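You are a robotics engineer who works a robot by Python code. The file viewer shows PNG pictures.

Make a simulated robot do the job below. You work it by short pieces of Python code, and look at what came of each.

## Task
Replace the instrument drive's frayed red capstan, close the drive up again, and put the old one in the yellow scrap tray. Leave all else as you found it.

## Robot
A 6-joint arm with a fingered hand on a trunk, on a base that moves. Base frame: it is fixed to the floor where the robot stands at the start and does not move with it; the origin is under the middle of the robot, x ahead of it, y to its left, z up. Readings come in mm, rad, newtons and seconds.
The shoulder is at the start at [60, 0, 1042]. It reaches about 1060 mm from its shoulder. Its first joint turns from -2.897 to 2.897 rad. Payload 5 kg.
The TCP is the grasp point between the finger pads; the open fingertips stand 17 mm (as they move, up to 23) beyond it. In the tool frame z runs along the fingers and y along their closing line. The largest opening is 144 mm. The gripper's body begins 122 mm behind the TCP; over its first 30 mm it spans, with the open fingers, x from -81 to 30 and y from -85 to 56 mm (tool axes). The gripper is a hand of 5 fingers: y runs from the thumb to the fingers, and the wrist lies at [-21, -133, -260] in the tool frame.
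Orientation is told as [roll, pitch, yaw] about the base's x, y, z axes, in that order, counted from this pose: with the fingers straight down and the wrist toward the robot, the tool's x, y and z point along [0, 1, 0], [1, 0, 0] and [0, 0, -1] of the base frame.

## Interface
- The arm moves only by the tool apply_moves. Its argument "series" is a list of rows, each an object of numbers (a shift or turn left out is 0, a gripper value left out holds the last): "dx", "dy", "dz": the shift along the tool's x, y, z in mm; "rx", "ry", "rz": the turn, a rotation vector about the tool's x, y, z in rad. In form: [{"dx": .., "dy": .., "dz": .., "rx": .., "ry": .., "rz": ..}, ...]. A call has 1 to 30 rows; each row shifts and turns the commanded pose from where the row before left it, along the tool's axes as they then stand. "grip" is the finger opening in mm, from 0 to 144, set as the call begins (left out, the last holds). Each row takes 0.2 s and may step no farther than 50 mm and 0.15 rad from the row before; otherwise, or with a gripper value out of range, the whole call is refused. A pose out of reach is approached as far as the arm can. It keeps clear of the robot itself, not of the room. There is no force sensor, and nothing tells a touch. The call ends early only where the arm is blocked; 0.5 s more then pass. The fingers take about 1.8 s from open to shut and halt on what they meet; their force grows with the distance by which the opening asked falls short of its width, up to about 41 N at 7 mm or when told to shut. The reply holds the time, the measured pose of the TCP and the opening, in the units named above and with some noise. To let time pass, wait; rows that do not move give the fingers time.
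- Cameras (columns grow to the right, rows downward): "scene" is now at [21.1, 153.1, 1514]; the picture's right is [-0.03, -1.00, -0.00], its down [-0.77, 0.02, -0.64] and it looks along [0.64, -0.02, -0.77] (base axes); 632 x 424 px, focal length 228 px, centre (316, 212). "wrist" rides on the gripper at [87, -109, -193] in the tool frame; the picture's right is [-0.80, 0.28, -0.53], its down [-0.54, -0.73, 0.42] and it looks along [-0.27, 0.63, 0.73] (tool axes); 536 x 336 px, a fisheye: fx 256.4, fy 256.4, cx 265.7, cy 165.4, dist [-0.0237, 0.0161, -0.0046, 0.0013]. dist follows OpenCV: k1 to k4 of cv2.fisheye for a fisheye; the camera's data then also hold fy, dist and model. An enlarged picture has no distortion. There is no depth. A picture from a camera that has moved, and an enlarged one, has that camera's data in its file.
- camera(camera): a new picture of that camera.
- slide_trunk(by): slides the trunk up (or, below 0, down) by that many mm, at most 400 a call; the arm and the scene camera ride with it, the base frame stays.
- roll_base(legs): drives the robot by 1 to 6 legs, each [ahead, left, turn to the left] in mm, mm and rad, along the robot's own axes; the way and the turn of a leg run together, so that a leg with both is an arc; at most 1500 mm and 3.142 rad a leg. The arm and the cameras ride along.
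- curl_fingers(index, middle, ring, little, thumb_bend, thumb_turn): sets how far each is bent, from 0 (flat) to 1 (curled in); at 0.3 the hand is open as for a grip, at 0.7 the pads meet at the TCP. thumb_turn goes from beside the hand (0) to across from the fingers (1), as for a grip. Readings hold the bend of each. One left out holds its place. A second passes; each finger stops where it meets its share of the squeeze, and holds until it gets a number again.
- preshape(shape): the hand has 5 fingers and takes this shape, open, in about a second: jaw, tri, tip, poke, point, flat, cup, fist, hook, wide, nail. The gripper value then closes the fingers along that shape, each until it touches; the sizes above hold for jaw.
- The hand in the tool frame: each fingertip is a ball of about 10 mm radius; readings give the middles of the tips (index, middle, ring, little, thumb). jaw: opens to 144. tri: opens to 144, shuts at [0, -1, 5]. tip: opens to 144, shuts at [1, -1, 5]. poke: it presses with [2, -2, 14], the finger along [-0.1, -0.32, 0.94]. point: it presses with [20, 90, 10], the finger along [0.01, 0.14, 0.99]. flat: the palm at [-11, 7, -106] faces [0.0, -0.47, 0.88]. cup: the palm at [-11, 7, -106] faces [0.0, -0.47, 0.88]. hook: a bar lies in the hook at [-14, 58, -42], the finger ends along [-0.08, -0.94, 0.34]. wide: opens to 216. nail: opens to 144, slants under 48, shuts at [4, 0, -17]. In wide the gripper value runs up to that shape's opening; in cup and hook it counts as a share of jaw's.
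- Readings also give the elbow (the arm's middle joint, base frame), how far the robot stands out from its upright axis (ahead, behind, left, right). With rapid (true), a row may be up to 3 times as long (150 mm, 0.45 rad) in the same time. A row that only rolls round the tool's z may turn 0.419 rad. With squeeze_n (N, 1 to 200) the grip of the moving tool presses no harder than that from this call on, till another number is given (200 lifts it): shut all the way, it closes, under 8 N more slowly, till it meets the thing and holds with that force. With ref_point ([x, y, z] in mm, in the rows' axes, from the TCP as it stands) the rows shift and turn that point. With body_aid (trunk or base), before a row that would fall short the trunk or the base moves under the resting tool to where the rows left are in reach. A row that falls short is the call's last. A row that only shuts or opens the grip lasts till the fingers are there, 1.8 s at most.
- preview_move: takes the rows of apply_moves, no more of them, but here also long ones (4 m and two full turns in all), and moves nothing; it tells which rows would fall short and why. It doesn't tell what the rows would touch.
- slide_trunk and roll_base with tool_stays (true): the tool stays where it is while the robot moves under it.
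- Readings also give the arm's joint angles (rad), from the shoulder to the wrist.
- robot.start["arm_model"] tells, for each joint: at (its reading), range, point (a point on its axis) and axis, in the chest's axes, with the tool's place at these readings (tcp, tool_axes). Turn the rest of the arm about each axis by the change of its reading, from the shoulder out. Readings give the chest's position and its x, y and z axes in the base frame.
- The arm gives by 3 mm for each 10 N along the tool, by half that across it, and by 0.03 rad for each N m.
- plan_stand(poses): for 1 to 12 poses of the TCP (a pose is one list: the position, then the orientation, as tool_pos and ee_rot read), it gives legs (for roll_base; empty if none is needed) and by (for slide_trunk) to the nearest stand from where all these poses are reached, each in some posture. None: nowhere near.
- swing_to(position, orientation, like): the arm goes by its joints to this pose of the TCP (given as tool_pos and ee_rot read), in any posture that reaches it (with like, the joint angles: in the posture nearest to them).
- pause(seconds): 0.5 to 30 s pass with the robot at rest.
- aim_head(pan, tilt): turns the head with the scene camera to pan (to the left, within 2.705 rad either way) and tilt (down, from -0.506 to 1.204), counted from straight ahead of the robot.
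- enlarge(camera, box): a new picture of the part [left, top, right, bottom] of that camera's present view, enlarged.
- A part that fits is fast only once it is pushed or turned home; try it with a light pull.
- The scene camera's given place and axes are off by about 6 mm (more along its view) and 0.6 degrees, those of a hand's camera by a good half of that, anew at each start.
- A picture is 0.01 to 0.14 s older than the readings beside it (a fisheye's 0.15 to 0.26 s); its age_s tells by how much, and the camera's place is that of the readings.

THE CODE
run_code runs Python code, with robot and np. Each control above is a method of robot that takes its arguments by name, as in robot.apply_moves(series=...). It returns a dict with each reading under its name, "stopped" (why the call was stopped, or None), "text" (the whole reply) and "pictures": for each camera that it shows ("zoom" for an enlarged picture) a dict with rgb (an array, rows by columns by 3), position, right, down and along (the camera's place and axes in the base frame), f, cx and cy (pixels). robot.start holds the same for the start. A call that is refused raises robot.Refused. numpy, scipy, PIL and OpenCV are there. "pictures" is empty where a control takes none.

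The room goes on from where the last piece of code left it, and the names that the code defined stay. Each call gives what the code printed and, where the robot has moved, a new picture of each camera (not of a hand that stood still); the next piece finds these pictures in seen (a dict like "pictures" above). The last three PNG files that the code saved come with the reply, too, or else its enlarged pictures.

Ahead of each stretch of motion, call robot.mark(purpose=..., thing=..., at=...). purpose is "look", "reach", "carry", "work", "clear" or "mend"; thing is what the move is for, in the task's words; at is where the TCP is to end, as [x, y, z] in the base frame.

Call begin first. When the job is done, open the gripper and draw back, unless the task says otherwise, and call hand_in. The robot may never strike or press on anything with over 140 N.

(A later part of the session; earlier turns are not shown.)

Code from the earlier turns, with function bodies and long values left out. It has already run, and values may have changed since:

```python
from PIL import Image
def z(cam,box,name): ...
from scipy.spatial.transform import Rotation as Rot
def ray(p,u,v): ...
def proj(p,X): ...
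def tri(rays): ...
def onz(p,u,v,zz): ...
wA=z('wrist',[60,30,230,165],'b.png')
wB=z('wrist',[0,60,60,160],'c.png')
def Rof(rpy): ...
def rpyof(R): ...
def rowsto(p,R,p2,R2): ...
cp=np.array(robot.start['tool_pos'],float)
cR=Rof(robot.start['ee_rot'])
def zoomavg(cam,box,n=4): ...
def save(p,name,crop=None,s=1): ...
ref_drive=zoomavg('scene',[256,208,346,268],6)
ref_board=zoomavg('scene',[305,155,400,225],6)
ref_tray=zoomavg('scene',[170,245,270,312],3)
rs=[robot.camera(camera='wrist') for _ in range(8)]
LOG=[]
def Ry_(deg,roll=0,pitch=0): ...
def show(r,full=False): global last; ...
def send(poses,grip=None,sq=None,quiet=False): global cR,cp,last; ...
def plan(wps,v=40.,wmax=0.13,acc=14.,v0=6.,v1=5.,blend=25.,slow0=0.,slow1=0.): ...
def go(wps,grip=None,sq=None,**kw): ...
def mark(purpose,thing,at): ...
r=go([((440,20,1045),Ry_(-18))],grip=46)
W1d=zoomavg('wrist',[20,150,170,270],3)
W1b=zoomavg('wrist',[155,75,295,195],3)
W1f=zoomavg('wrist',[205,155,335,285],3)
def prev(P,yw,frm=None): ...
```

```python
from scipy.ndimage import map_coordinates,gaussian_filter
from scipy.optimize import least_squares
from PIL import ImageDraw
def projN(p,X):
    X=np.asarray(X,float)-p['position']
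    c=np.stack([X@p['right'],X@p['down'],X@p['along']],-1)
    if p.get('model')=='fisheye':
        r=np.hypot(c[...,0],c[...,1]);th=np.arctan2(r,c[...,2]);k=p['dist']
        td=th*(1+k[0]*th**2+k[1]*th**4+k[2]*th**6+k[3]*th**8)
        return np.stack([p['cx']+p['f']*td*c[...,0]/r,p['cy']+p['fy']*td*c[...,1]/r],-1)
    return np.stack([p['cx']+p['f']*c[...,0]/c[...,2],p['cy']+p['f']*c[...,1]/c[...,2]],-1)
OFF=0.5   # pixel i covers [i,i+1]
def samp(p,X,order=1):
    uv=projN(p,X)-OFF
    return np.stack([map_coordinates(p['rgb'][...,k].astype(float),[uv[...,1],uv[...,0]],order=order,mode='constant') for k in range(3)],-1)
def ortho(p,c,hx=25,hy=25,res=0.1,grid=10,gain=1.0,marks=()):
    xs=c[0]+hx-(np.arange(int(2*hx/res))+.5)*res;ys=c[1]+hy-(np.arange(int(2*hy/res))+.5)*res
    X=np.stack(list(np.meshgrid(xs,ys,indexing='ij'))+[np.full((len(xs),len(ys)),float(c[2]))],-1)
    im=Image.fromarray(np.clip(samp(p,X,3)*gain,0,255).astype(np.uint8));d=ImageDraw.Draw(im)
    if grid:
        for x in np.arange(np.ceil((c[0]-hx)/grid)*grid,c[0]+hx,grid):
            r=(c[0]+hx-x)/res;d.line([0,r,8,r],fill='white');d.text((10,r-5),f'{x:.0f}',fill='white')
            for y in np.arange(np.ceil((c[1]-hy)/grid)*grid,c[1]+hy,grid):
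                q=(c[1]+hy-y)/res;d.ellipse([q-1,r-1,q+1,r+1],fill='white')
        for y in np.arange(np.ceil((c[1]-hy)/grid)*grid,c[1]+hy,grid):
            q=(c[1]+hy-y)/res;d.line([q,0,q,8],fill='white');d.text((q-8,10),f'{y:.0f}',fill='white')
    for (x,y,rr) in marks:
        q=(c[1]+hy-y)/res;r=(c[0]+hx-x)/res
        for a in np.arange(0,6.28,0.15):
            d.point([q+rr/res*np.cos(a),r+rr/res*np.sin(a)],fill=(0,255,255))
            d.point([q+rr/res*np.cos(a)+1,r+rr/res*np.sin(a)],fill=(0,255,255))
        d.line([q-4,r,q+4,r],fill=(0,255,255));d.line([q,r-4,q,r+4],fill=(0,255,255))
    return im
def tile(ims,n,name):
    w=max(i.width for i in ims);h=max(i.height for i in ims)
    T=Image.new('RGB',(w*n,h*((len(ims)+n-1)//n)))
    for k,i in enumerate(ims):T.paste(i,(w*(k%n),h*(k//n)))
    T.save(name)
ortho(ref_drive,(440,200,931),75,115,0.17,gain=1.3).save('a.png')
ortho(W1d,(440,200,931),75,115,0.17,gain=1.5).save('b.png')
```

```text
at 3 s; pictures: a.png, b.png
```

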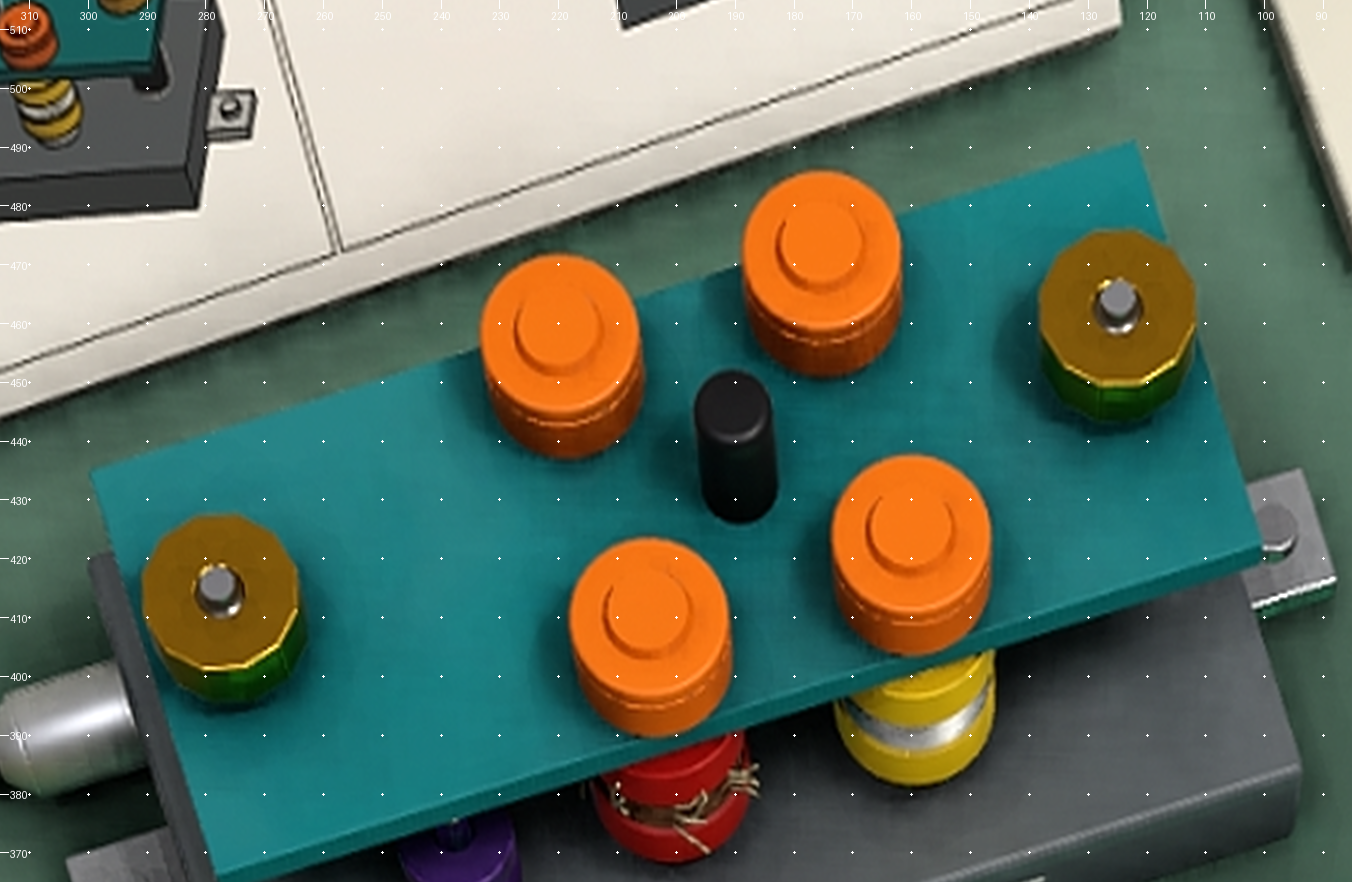

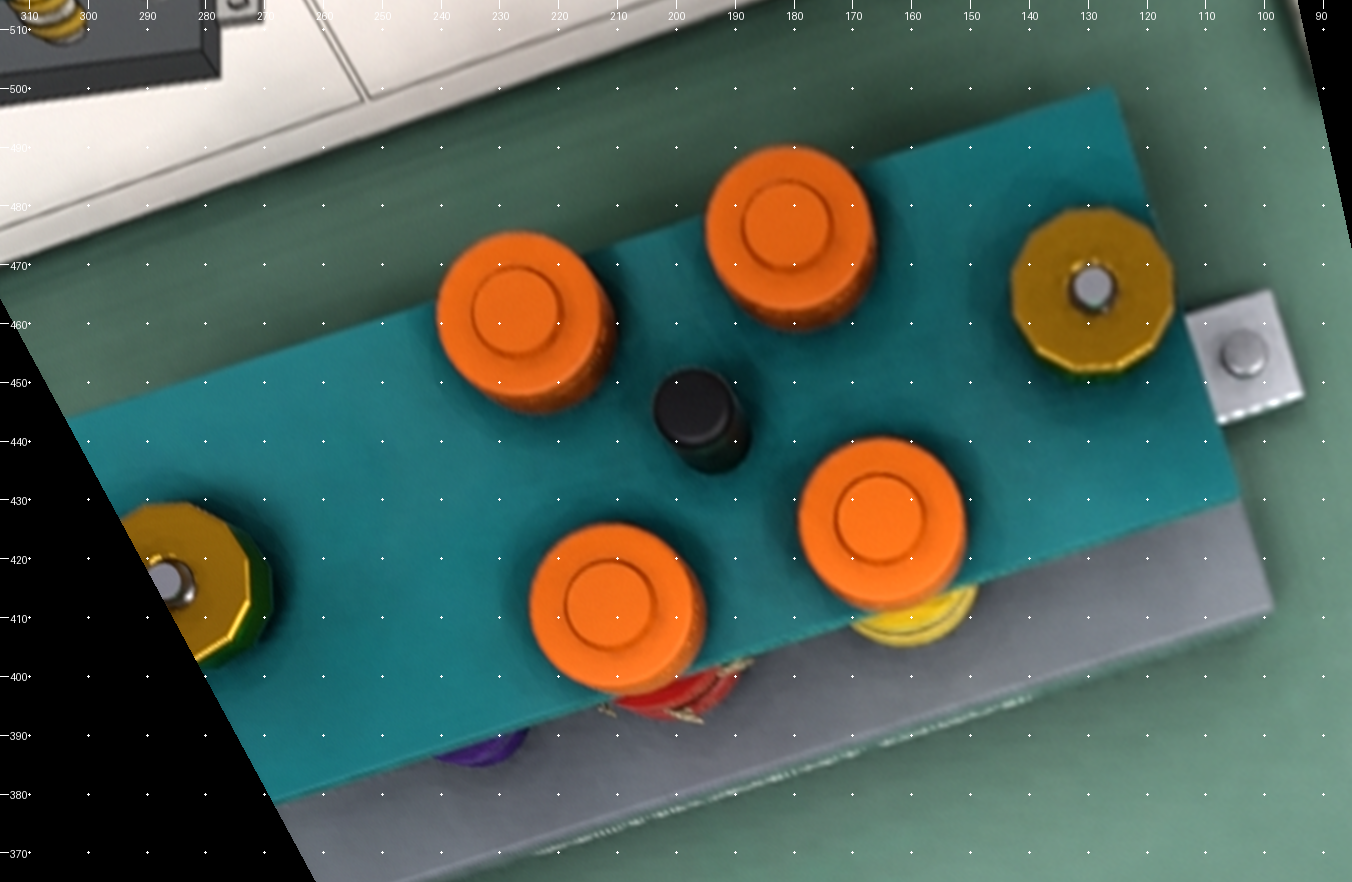

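```python
AM=robot.start['arm_model']
def fk(q,chest=np.array([0,0,1042.5])):
    R=np.eye(3);t=np.zeros(3);pts=[]
    for i in range(7):
        a=np.array(AM['axis'][i]);p=np.array(AM['point'][i]);pts.append(R@p+t+chest)
        if np.linalg.norm(a)<0.5: continue
        Ri=Rot.from_rotvec(a/np.linalg.norm(a)*(q[i]-AM['at'][i])).as_matrix()
        t=t+R@(p-Ri@p);R=R@Ri
    return R@np.array(AM['tcp'])+t+chest,R@np.array(AM['tool_axes']).T,pts
def ik(P,R,q0,chest=np.array([0,0,1042.5])):
    idx=[0,1,3,4,5,6]
    def f(x):
        q=np.zeros(7);q[idx]=x;p,Rr,_=fk(q,chest)
        return np.r_[p-P,300*Rot.from_matrix(Rr@R.T).as_rotvec()]
    s=least_squares(f,np.array(q0)[idx]);q=np.zeros(7);q[idx]=s.x
    return q,np.linalg.norm(s.fun)
q=last['joint angles'];print(fk(q)[0])
for P,yw in [((424,160,990),-29),((424,160,926),-29),((458,220,926),-29),((411,205,926),63),((472,175,926),63),((414,277,926),18),((442,190,930),-72),((442,190,930),108),((310,430,890),18),((600,0,875),-29),((600,0,875),63),((693,0,875),18)]:
    qq=np.array(q)
    p0,R0_,_=fk(qq)
    for s in np.linspace(0.1,1,10):
        qq,e=ik(p0+(np.array(P)-p0)*s,Ry_(-18+(yw+18)*s),qq)
    print(P,yw,qq,round(e,1),'elbow',fk(qq)[2][3],'wrist',fk(qq)[2][5])
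ortho(ref_board,(680,-10,868),170,170,0.33,grid=20).save('a.png')
ortho(wA,(680,-10,868),170,170,0.33,grid=20).save('b.png')
ortho(W1b,(680,-10,868),170,170,0.33,grid=20).save('c.png')
```

```text
[ 440.27   19.6  1044.63]
(424, 160, 990) -29 [-0.71 -0.32  0.    2.33 -1.05  1.19  1.26] 0.0 elbow [   4.42  -47.62 1391.03] wrist [ 297.03  206.09 1250.19]
(424, 160, 926) -29 [-0.71 -0.22  0.    2.42 -1.1   1.03  1.47] 0.0 elbow [  29.19  -26.14 1396.32] wrist [ 297.03  206.1  1186.18]
(458, 220, 926) -29 [-0.78 -0.04  0.    2.24 -1.1   1.07  1.5 ] 0.0 elbow [  78.32   18.59 1397.64] wrist [ 331.03  266.1  1186.18]
(411, 205, 926) 63 [-0.24 -0.21  0.    2.41  0.64  0.77 -1.66] 0.0 elbow [  25.52   -8.21 1396.86] wrist [ 369.44   76.48 1186.2 ]
(472, 175, 926) 63 [-0.12 -0.05  0.    2.26  0.62  0.85 -1.79] 0.0 elbow [  79.67    2.7  1398.04] wrist [ 430.44   46.48 1186.2 ]
(414, 277, 926) 18 [-0.74 -0.21  0.    2.41 -0.78  0.49  0.85] 0.0 elbow [  32.99  -24.25 1396.76] wrist [ 293.71  215.58 1186.2 ]
(442, 190, 930) -72 [-0.77  0.13  0.    2.04 -1.06  1.6   1.8 ] 0.0 elbow [ 120.68   59.26 1388.32] wrist [ 380.57  310.31 1190.18]
(442, 190, 930) 108 [-0.16  0.14  0.    2.03  0.29  1.41 -2.47] 0.0 elbow [ 146.15   13.76 1387.68] wrist [ 503.49   69.71 1190.18]
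(310, 430, 890) 18 [-1.23  0.05  0.    2.24 -1.13  0.74  1.44] 0.0 elbow [  78.94   55.18 1393.8 ] wrist [ 189.69  368.58 1150.18]
(600, 0, 875) -29 [-0.11  0.15  0.    2.18 -1.08  0.51  1.29] 0.0 elbow [ 148.88   10.11 1387.1 ] wrist [ 473.03   46.09 1135.19]
(600, 0, 875) 63 [ 0.25  0.38  0.    1.85  0.52  1.09 -2.16] 0.0 elbow [ 221.94  -41.7  1356.69] wrist [ 558.43 -128.53 1135.19]
(693, 0, 875) 18 [ 0.12  0.38  0.    1.85  0.59  0.46 -1.14] 0.0 elbow [ 227.28  -19.95 1356.03] wrist [ 572.74  -61.47 1135.21]
at 3 s; pictures: a.png, b.png, c.png
```

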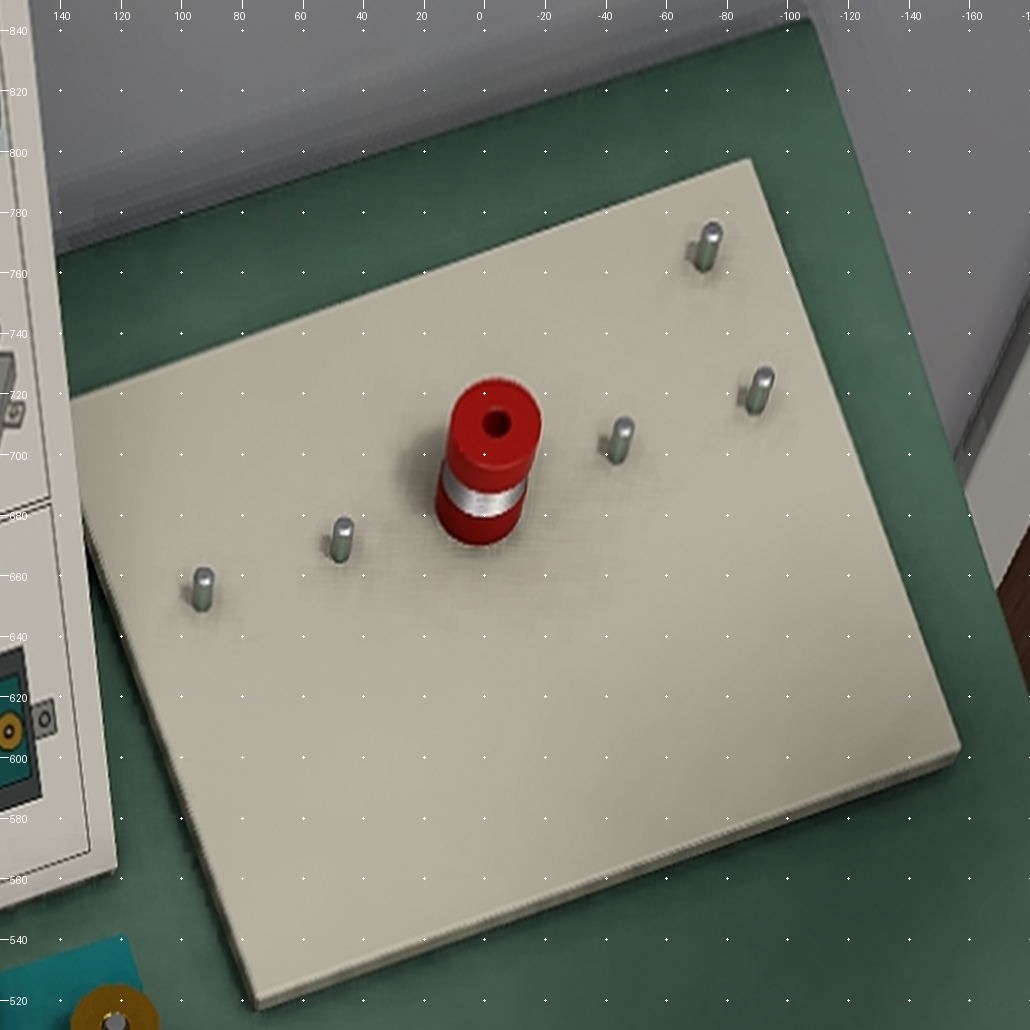

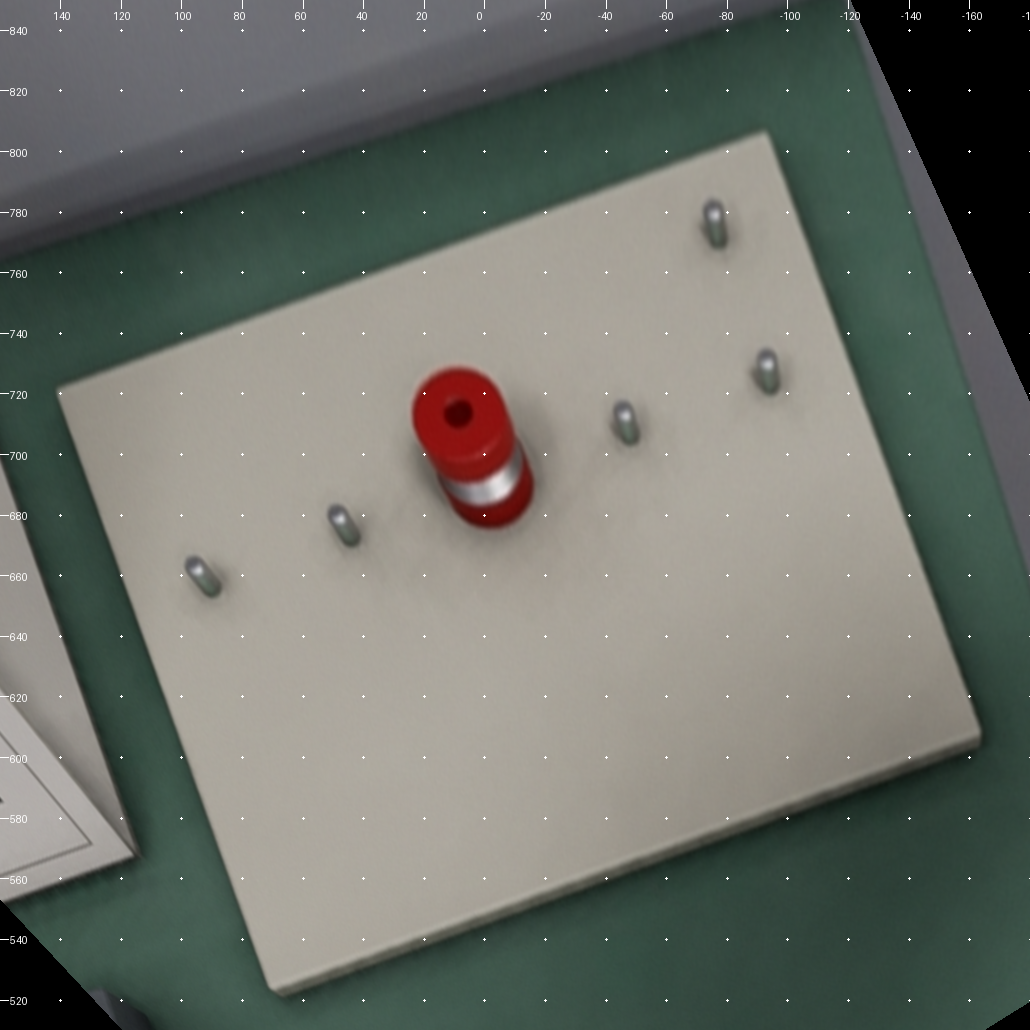

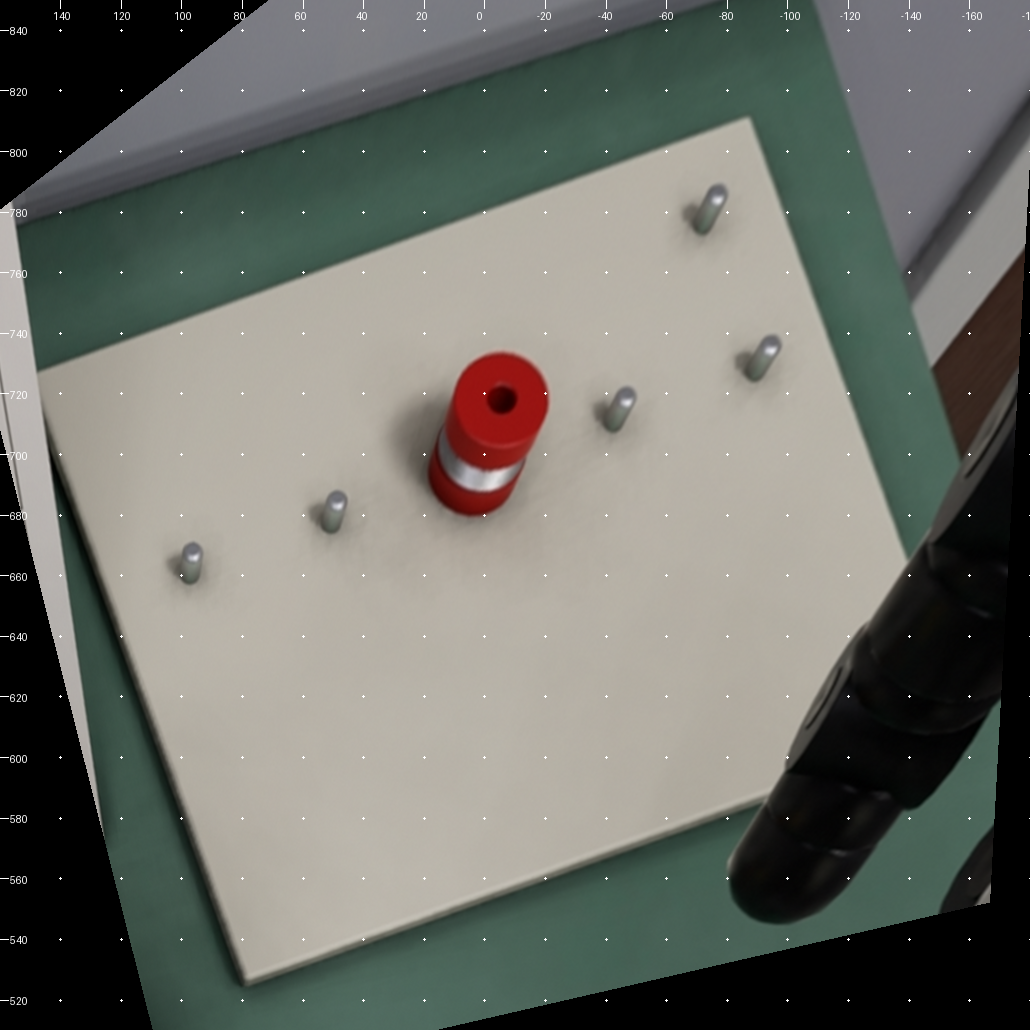

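```python
r=go([((425,163,985),Ry_(-29))]);print(r['text'])
W2=robot.camera(camera='wrist')['pictures']['wrist']
def wz(X,half=60,n=2,cam='wrist'):
    p=robot.camera(camera=cam)['pictures'][cam];u,v=proj(p,X)
    H,Wd=p['rgb'].shape[:2]
    hx=half if cam=='wrist' else half*1.49
    u=np.clip(u,hx,Wd-hx);v=np.clip(v,half,H-half)
    return zoomavg(cam,[int(round(u-hx)),int(round(v-half)),int(round(u+hx)),int(round(v+half))],n)
W2d=wz((445,180,930),65,3);save(W2d,'a.png',s=1.6)
ortho(W2d,(440,200,931),75,115,0.17,gain=1.5).save('b.png')
```

```text
t=5.2 pos=[426.1 163.3 984.6] cmd=[425. 163. 985.] err=[ 1.1  0.3 -0.4] yaw=-29.2 rerr=[-0.22 -0.4  -0.16] open=44.2 stopped=None
t: 5.2
tool_pos: [426.1, 163.3, 984.6]
ee_rot: [0.0, -0.008, -0.509]
opening: 44.2
shape: tip
bend: [0.57, 0.93, 0.95, 0.96, 0.57, 1.0]
fingertips: [[0.0, 33.1, 6.7], [-12.6, -4.8, -66.9], [-36.1, -9.7, -77.4], [-51.1, -12.0, -87.7], [-0.9, -35.0, 4.0]]
joint angles: [-0.726, -0.3, 0.0, 2.335, -1.07, 1.183, 1.293]
elbow: [12.0, -43.0, 1393.5]
joints allow a turn about the tool's z of: [2.967, -0.698]
trunk travel left (down, up): [-451.0, 139.0]
robot x, y, heading: [0.6, -1.0, 0.003]
stands out: [492.0, 319.0, 321.0, 319.0]
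chest position: [1.2, 0.3, 1042.8]
chest axes: [[1.0, 0.0, -0.0001], [0.0, 1.0, -0.0007], [0.0001, 0.0007, 1.0]]
head pan, tilt: [-0.031, 0.874]
at 5 s; pictures: scene, wrist, a.png, b.png
```

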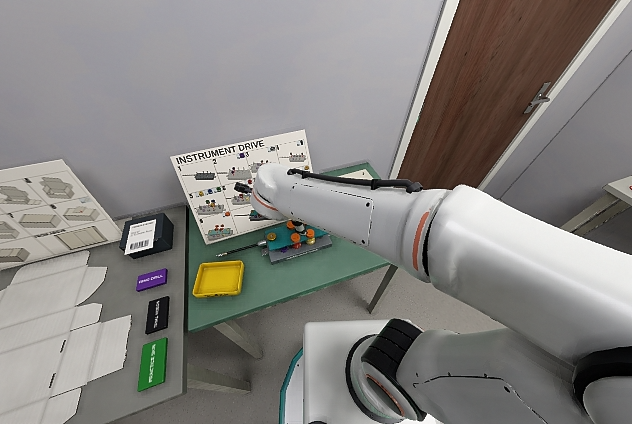

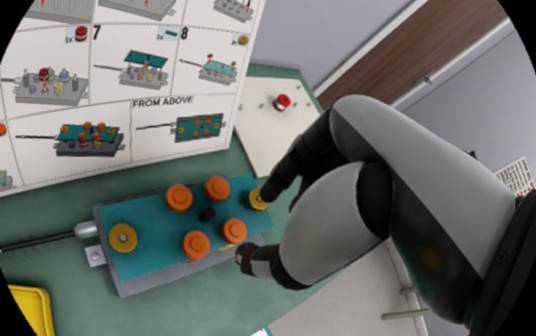

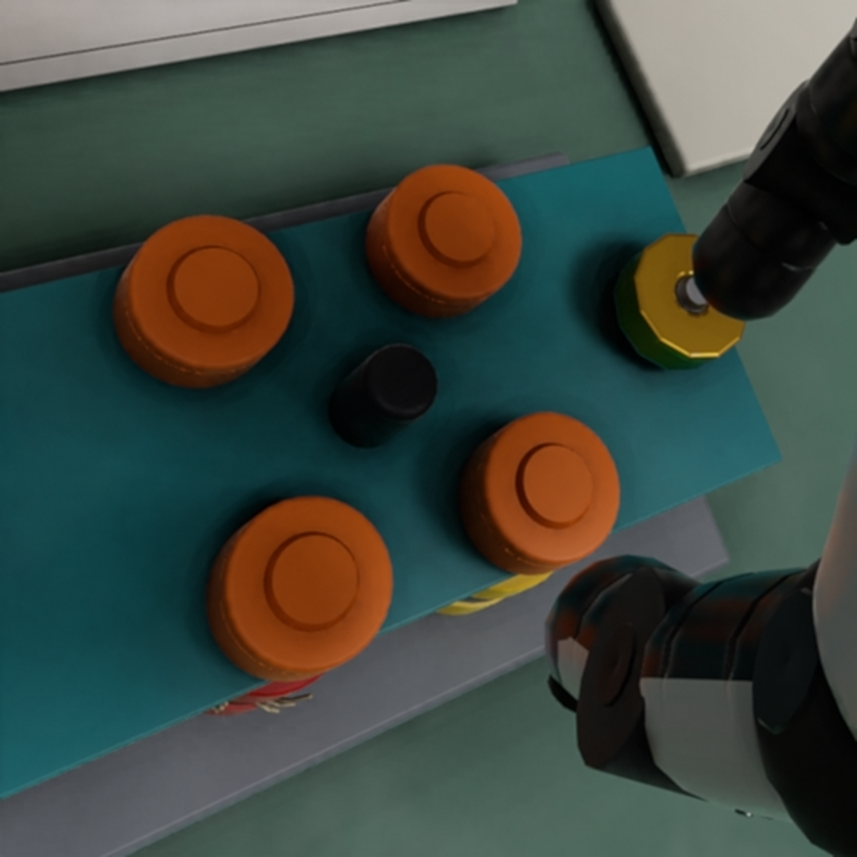

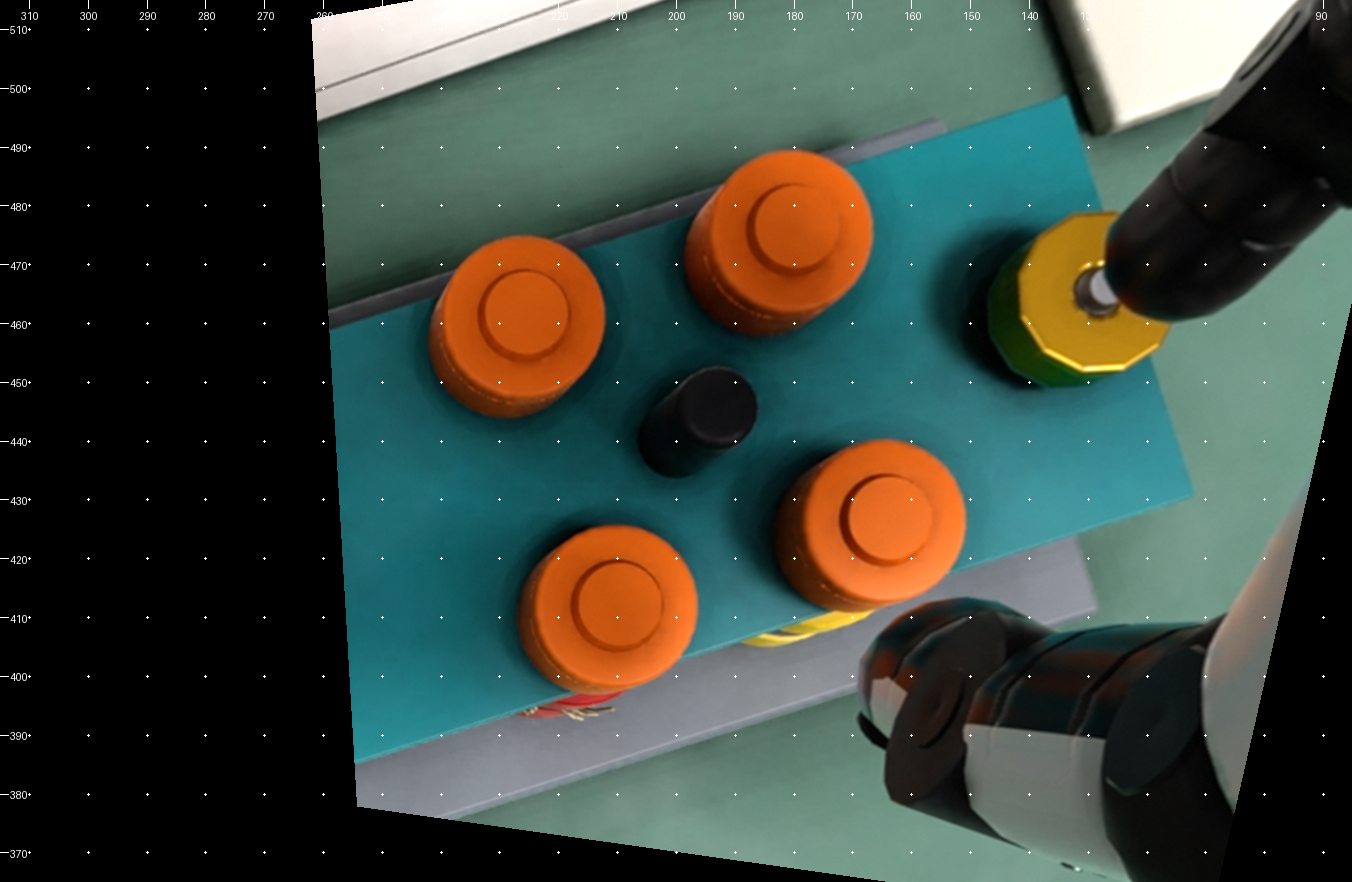

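```python
W2l=wz((415,280,925),50,3);ortho(W2l,(420,270,931),60,60,0.17,gain=1.5).save('a.png')
W2b=wz((690,20,868),45,3);ortho(W2b,(680,-10,868),170,170,0.33,grid=20).save('b.png')
S2=zoomavg('scene',[256,198,346,258],4);save(S2,'c.png',s=2)
print({a:b for a,b in S2.items() if a!='rgb'})
```

```text
{'position': array([  20.8,  154.3, 1513.9]), 'right': array([-0.03, -1.  ,  0.  ]), 'down': array([-0.77,  0.02, -0.64]), 'along': array([ 0.64, -0.02, -0.77]), 'f': 1599.8, 'cx': 421.3, 'cy': 99.6, 'age_s': 0.035}
at 5 s; pictures: a.png, b.png, c.png
```

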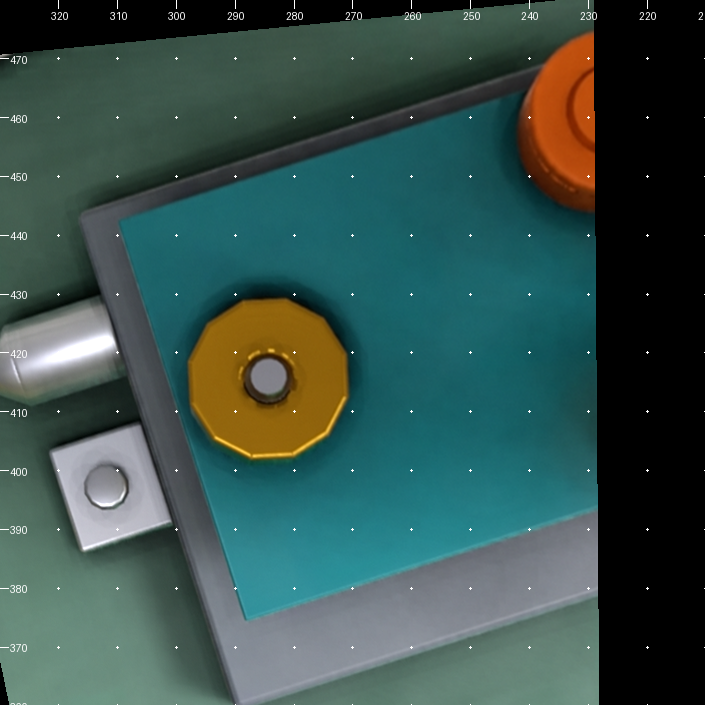

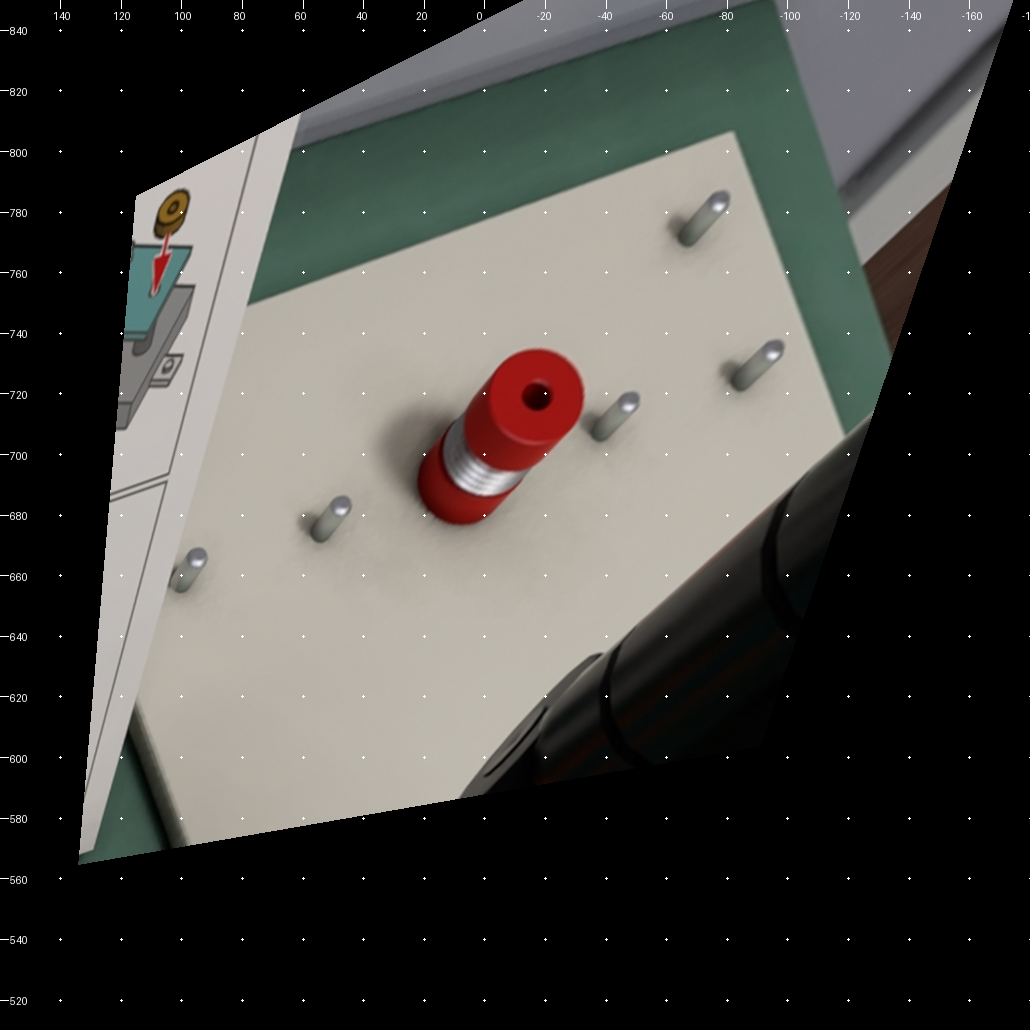

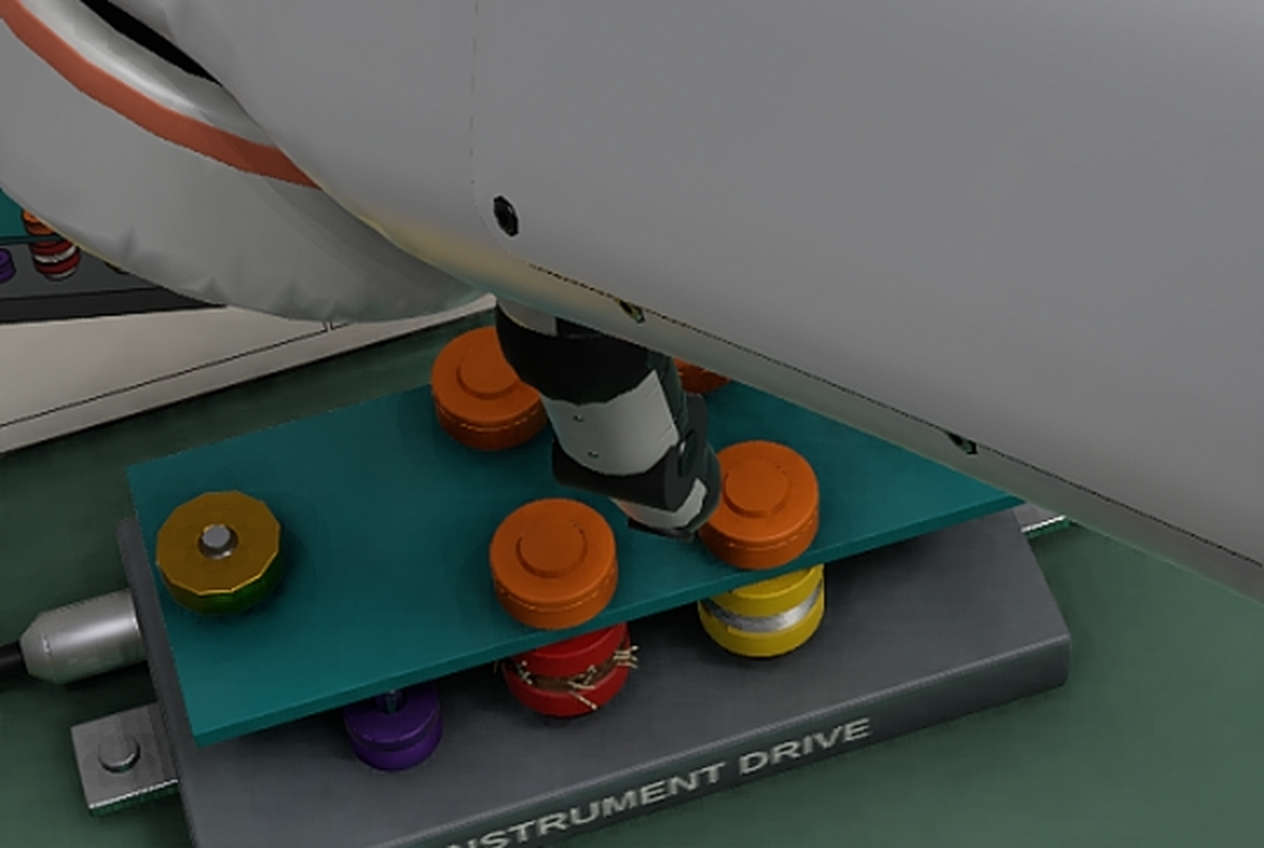

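```python
VIEWS={};OBS=[]
def camR(p):
    M=np.array([p['right'],p['down'],p['along']],float).T
    U,_,Vt=np.linalg.svd(M);return U@Vt
def addview(n,p,cam): VIEWS[n]=dict(cam=cam,pos=np.array(p['position'],float),R=camR(p))
def obs_world(vn,f,X,sig):
    V=VIEWS[vn];d=V['R'].T@(np.array(X,float)-V['pos']);L=np.linalg.norm(d);OBS.append((vn,f,d/L,sig/L))
def obs_ortho(vn,c,hx,hy,res,D,sig):
    for f,(col,row) in D.items(): obs_world(vn,f,(c[0]+hx-row*res,c[1]+hy-col*res,c[2]),sig)
addview('S0',ref_drive,'scene');addview('W0',wA,'wrist');addview('W1',W1d,'wrist');addview('W2',W2d,'wrist')
A=((440,200,931),75,115,0.17);B=((680,-10,868),170,170,0.33)
obs_ortho('S0',*A,dict(FR=(821,241),FL=(557,326),NR=(910,524),NL=(648,610),postR=(1118,298),postL=(219,582),knob=(733,406),pfr=(1136,141),pfl=(91,471),pnr=(1261,545),pnl=(217,874)),0.4)
obs_ortho('W1',*A,dict(FR=(786,224),FL=(516,311),NR=(880,518),NL=(609,604),postR=(1093,285),postL=(163,580),knob=(692,405),pfr=(1111,87),pnr=(1239,497)),0.3)
obs_ortho('W2',*A,dict(FR=(797,226),FL=(526,312),NR=(890,518),NL=(619,603),postR=(1106,286),knob=(720,405),pfr=(1067,96),pnr=(1194,493)),0.3)
obs_ortho('W2',(420,270,931),60,60,0.17,dict(postL=(268,376),pfl=(120,221),pnl=(246,620)),0.3)
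obs_ortho('S0',*B,dict(p1=(204,576),p2=(344,526),cap=(496,423),p4=(625,426),p5=(765,376),p6=(713,231),bfr=(750,158),bnr=(961,745),bnl=(257,1002)),0.6)
obs_ortho('W0',*B,dict(p1=(195,566),p2=(337,514),cap=(458,413),p4=(624,410),p5=(766,358),p6=(713,209),bfr=(767,130),bnr=(982,732),bnl=(271,987),bfl=(57,389)),0.6)
obs_ortho('W1',*B,dict(p1=(193,552),p2=(337,500),cap=(502,399),p4=(626,396),p5=(771,344),p6=(718,193),bfr=(750,116),bnl=(244,980),bfl=(37,372)),0.6)
obs_ortho('W2',*B,dict(p1=(197,557),p2=(342,505),cap=(537,396),p4=(630,401),p5=(774,349),p6=(720,200),bfr=(734,130)),0.7)
for f,uv in dict(postR=(143,432),pfr=(208,430),pnr=(149,480),FR=(90,388)).items():
    o,d=ray(wB,*uv);obs_world('W0',f,o+d*430,1.0)
# fingertip in the camera: tool -> camera nominal
def tool_of(r): return np.array(r['tool_pos'],float),Rof(r['ee_rot'])
tp,tR=tool_of(last)
CAMp=tR.T@(VIEWS['W2']['pos']-tp);CAMR=tR.T@VIEWS['W2']['R'];print(CAMp,CAMR)
o,d=ray(W1f,415/1.6,235/1.6);dtip=VIEWS['W1']['R'].T@d
TIPOBS=[(np.array([0,33.1,6.7]),dtip,1.2/265)]
print('tip miss',np.cross(CAMR.T@(TIPOBS[0][0]-CAMp),dtip))
SAME=[(['FR','FL','NR','NL'],0.1),(['postR','postL'],0.1),(['pfr','pfl','pnr','pnl'],0.15),(['p1','p2','p4','p5','p6'],0.2),(['bfr','bnr','bnl','bfl'],0.3)]
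def BA(usetip=True,verbose=True):
    global F,CAL,VD
    fs=sorted({o[1] for o in OBS});vs=list(VIEWS)
    X0=[tri([(VIEWS[v]['pos'],VIEWS[v]['R']@d) for v,g,d,s in OBS if g==f])[0] for f in fs]
    def unpack(x): return {'wrist':x[:6],'scene':x[6:12]},dict(zip(vs,x[12:12+6*len(vs)].reshape(-1,6))),dict(zip(fs,x[12+6*len(vs):].reshape(-1,3)))
    def res(x):
        C,Vd,X=unpack(x);out=[];PS={}
        for v in vs:
            V=VIEWS[v];c=C[V['cam']]+Vd[v];PS[v]=(V['pos']+V['R']@c[:3],V['R']@Rot.from_rotvec(c[3:]/1000).as_matrix())
        for v,f,d,s in OBS:
            e=PS[v][1].T@(X[f]-PS[v][0]);e/=np.linalg.norm(e);out+=list((e-d)/s)
        out+=list(C['wrist']/[2,2,3,4,4,4])+list(C['scene']/[4,4,6,7,7,7])
        for v in vs: out+=list(Vd[v]/[.3,.3,.3,1,1,1])
        for g,s in SAME:
            zz=np.array([X[f][2] for f in g if f in X]);out+=list((zz-zz.mean())/s)
        if usetip:
            c=C['wrist']
            for T,d,s in TIPOBS:
                e=(CAMR@Rot.from_rotvec(c[3:]/1000).as_matrix()).T@(T-CAMp-CAMR@c[:3]);e/=np.linalg.norm(e);out+=list((e-d)/s)
        return np.array(out)
    s=least_squares(res,np.r_[np.zeros(12+6*len(vs)),np.ravel(X0)],loss='soft_l1',f_scale=2.)
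    CAL,VD,F=unpack(s.x);sd=np.sqrt(np.diag(np.linalg.inv(s.jac.T@s.jac)));C2,_,Fs=unpack(sd)
    if verbose:
        print('cost',s.cost,'n',len(OBS));print('wrist',CAL['wrist'],C2['wrist']);print('scene',CAL['scene'],C2['scene'])
        for v in vs: print(v,VD[v])
        for f in fs: print(f,F[f],Fs[f])
        rr=s.fun[:3*len(OBS)].reshape(-1,3)
        print([(o[0],o[1],round(np.linalg.norm(e),1)) for o,e in zip(OBS,rr) if np.linalg.norm(e)>2.2])
BA(False,False);print(CAL,F['NR']);BA()
```

```text
[  86.64 -109.57 -192.18] [[-0.8  -0.54 -0.27]
 [ 0.28 -0.73  0.63]
 [-0.53  0.42  0.73]]
tip miss [-1.71 -0.39  0.06]
{'wrist': array([ 0.8 ,  0.43,  3.88, -0.56, -0.91,  3.18]), 'scene': array([ -1.18,   0.04, -12.96,   3.25,  -0.79,   0.81])} [427.94 162.35 929.87]
cost 29.01668268931408 n 70
wrist [ 0.77 -0.71  4.51  0.03 -0.7   3.29] [1.05 1.12 3.06 2.49 1.76 2.3 ]
scene [ -1.25  -0.68 -11.29   3.97  -0.81   0.78] [2.52 2.17 3.87 2.99 2.53 2.7 ]
S0 [-0.01 -0.   -0.02  0.08 -0.02  0.02]
W0 [ 0.05 -0.24 -0.21  0.58 -0.3   1.3 ]
W1 [ 0.09  0.35  0.87 -1.75  0.16 -2.1 ]
W2 [-0.11 -0.07 -0.29  0.71  0.11  0.57]
FL [464.17 223.62 930.39] [1.4  1.69 2.32]
FR [478.71 177.92 930.4 ] [1.4  1.63 2.32]
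NL [414.87 208.01 930.39] [1.47 1.73 2.32]
NR [429.28 162.36 930.4 ] [1.47 1.67 2.32]
bfl [733.96 145.36 859.71] [1.52 1.64 2.56]
bfr [819.03 -93.27 859.62] [1.67 1.37 2.55]
bnl [531.59  75.04 859.47] [1.47 1.57 2.53]
bnr [ 617.33 -164.59  859.59] [1.72 1.46 2.55]
cap [699.59  -0.18 885.97] [1.47 1.38 2.52]
knob [446.92 192.93 935.12] [1.44 1.67 2.38]
p1 [666.36  93.78 869.08] [1.33 1.47 2.47]
p2 [683.08  46.82 869.11] [1.35 1.42 2.47]
p4 [716.72 -47.38 869.09] [1.44 1.37 2.47]
p5 [733.43 -94.27 869.12] [1.5  1.37 2.47]
p6 [782.42 -77.   869.11] [1.52 1.35 2.48]
pfl [449.53 308.19 915.31] [1.44 1.85 2.32]
pfr [508.35 122.53 915.29] [1.4  1.56 2.32]
pnl [377.84 285.74 915.3 ] [1.54 1.89 2.32]
pnr [436.52 100.16 915.29] [1.51 1.63 2.32]
postL [418.65 282.28 931.67] [1.45 1.83 2.35]
postR [467.87 126.48 931.65] [1.44 1.6  2.34]
[('W0', 'pfr', np.float64(2.3))]
at 5 s; pictures: none, as the robot has not moved
```

```python
def fix(p,cam='wrist'):
    q=dict(p);R=camR(p);c=CAL[cam]
    q['position']=np.array(p['position'])+R@c[:3];R=R@Rot.from_rotvec(c[3:]/1000).as_matrix()
    q['right'],q['down'],q['along']=R[:,0],R[:,1],R[:,2];return q
G=np.array([-0.4,-0.9,5.3])
def RG(yaw): return Ry_(yaw,pitch=-3)
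def tcp_for(Gw,R): return np.array(Gw,float)-R@G
def tips(r=None):
    r=r or last;p,R=tool_of(r);f=np.array(r['fingertips'])
    a,b=p+R@f[0],p+R@f[4]
    print('index',a,'thumb',b,'mid',(a+b)/2,'| tool',f[0],f[4]);return a,b
def perr(): return np.array(last['tool_pos'])-cp
R=RG(-29);tgt=np.r_[F['NR'][:2],931.]
r=go([(tcp_for(tgt,R)-perr(),R)],v=16,acc=5,v0=5,v1=4);tips()
W3=wz((429,162,928),45,3);save(W3,'a.png',s=1.6)
ortho(fix(W3),(429,162,930.4),50,50,0.12,gain=1.6,marks=[(*F['NR'][:2],7.3),(*F['knob'][:2],6.5)]).save('b.png')
```

```text
t=6.7 pos=[428.7 164.7 936.6] cmd=[428.91 162.11 936.74] err=[-0.21  2.59 -0.14] yaw=-29.3 rerr=[ 0.   -0.11 -0.33] open=44.2 stopped=None
index [456.49 148.28 932.44] thumb [397.98 180.94 930.72] mid [427.24 164.61 931.58] | tool [-0.7 32.   5.9] [ -0.9 -35.    4. ]
at 7 s; pictures: scene, wrist, a.png, b.png
```

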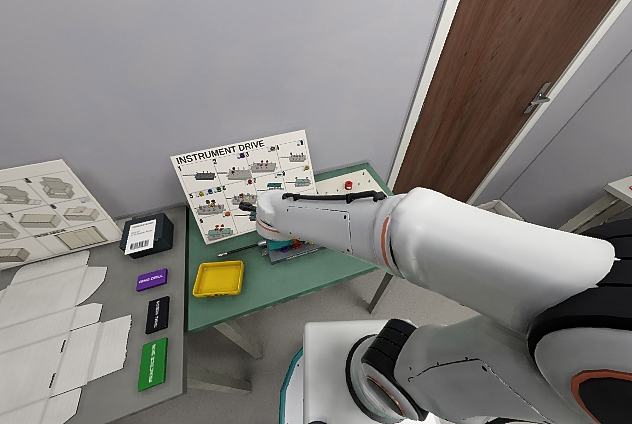

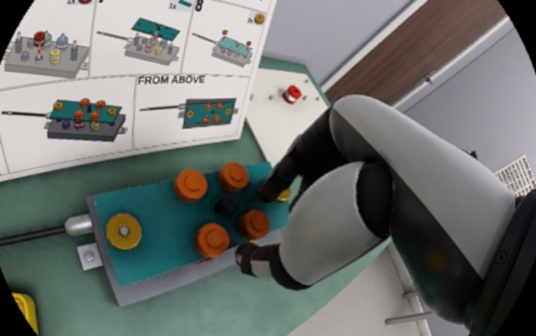

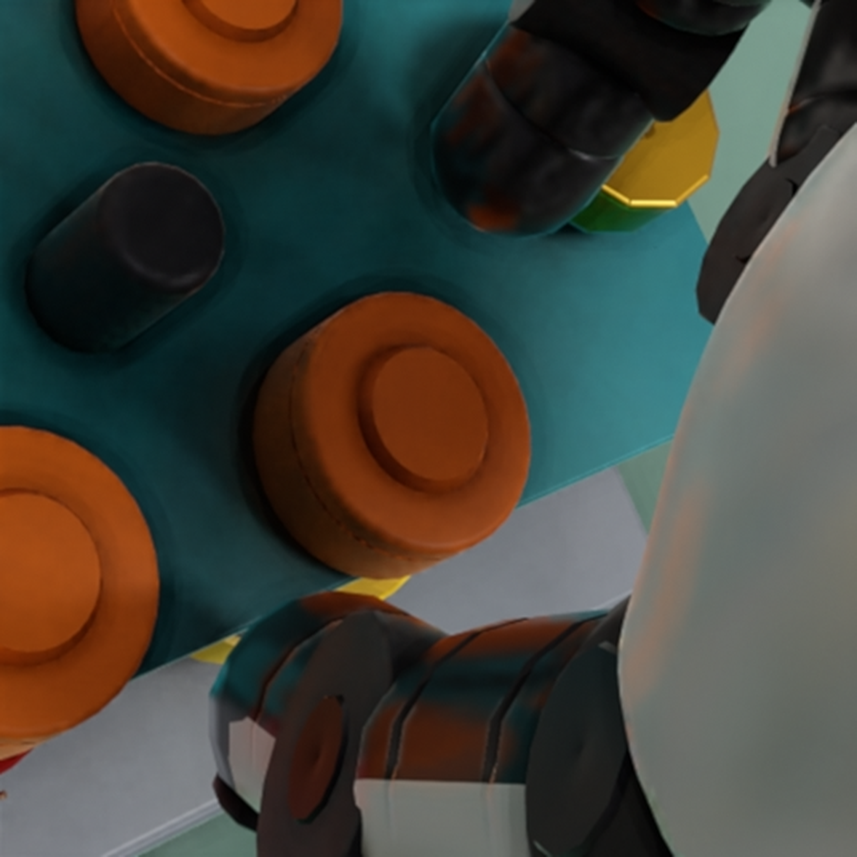

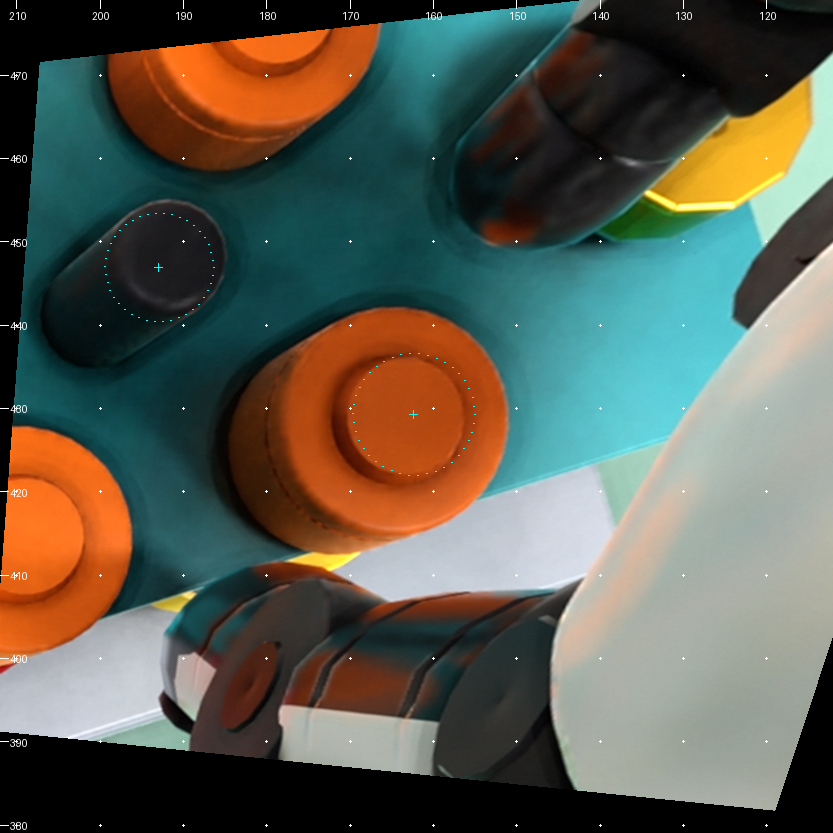

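```python
addview('W3',W3,'wrist')
def obs_fixed_ortho(vn,p,c,hx,hy,res,D,sig):
    q=fix(p,VIEWS[vn]['cam'])
    for f,(col,row) in D.items():
        uv=projN(q,(c[0]+hx-row*res,c[1]+hy-col*res,c[2]));o,d=ray(p,*uv)
        obs_world(vn,f,o+d*np.linalg.norm(np.array(c)-o),sig)
obs_fixed_ortho('W3',W3,(429,162,930.4),50,50,0.12,dict(NR=(405,416),knob=(169,255)),0.25)
BA(verbose=False);print(CAL['wrist'],F['NR'],F['pnr'])
R=RG(-14);e=np.array([0.5,0.5,-0.3])
r=go([(tcp_for(np.r_[F['NR'][:2],932.],RG(-20))-e,RG(-20)),(tcp_for(np.r_[F['NR'][:2],926.8],R)-e,R)],grip=38,v=8,wmax=0.07,acc=5,v0=4,v1=3);tips()
W4=wz((429,162,928),45,3);save(W4,'a.png',s=1.6)
ortho(fix(W4),(429,162,F['NR'][2]),50,50,0.12,gain=1.6,marks=[(*F['NR'][:2],7.3)]).save('b.png')
```

```text
[ 0.71 -0.68  4.75 -0.25 -0.65  2.93] [429.35 162.39 929.59] [436.58 100.09 914.46]
t=8.2 pos=[429.5 163.1 930.1] cmd=[429.55 162.13 932.44] err=[-0.05  0.97 -2.34] yaw=-14.2 rerr=[-0.05 -0.2  -0.21] open=41.4 stopped=None
index [459.06 155.82 926.6 ] thumb [400.43 171.29 923.7 ] mid [429.75 163.55 925.15] | tool [ 0.2 30.2  5.2] [  0.8 -30.5   4.7]
at 8 s; pictures: scene, wrist, a.png, b.png
```

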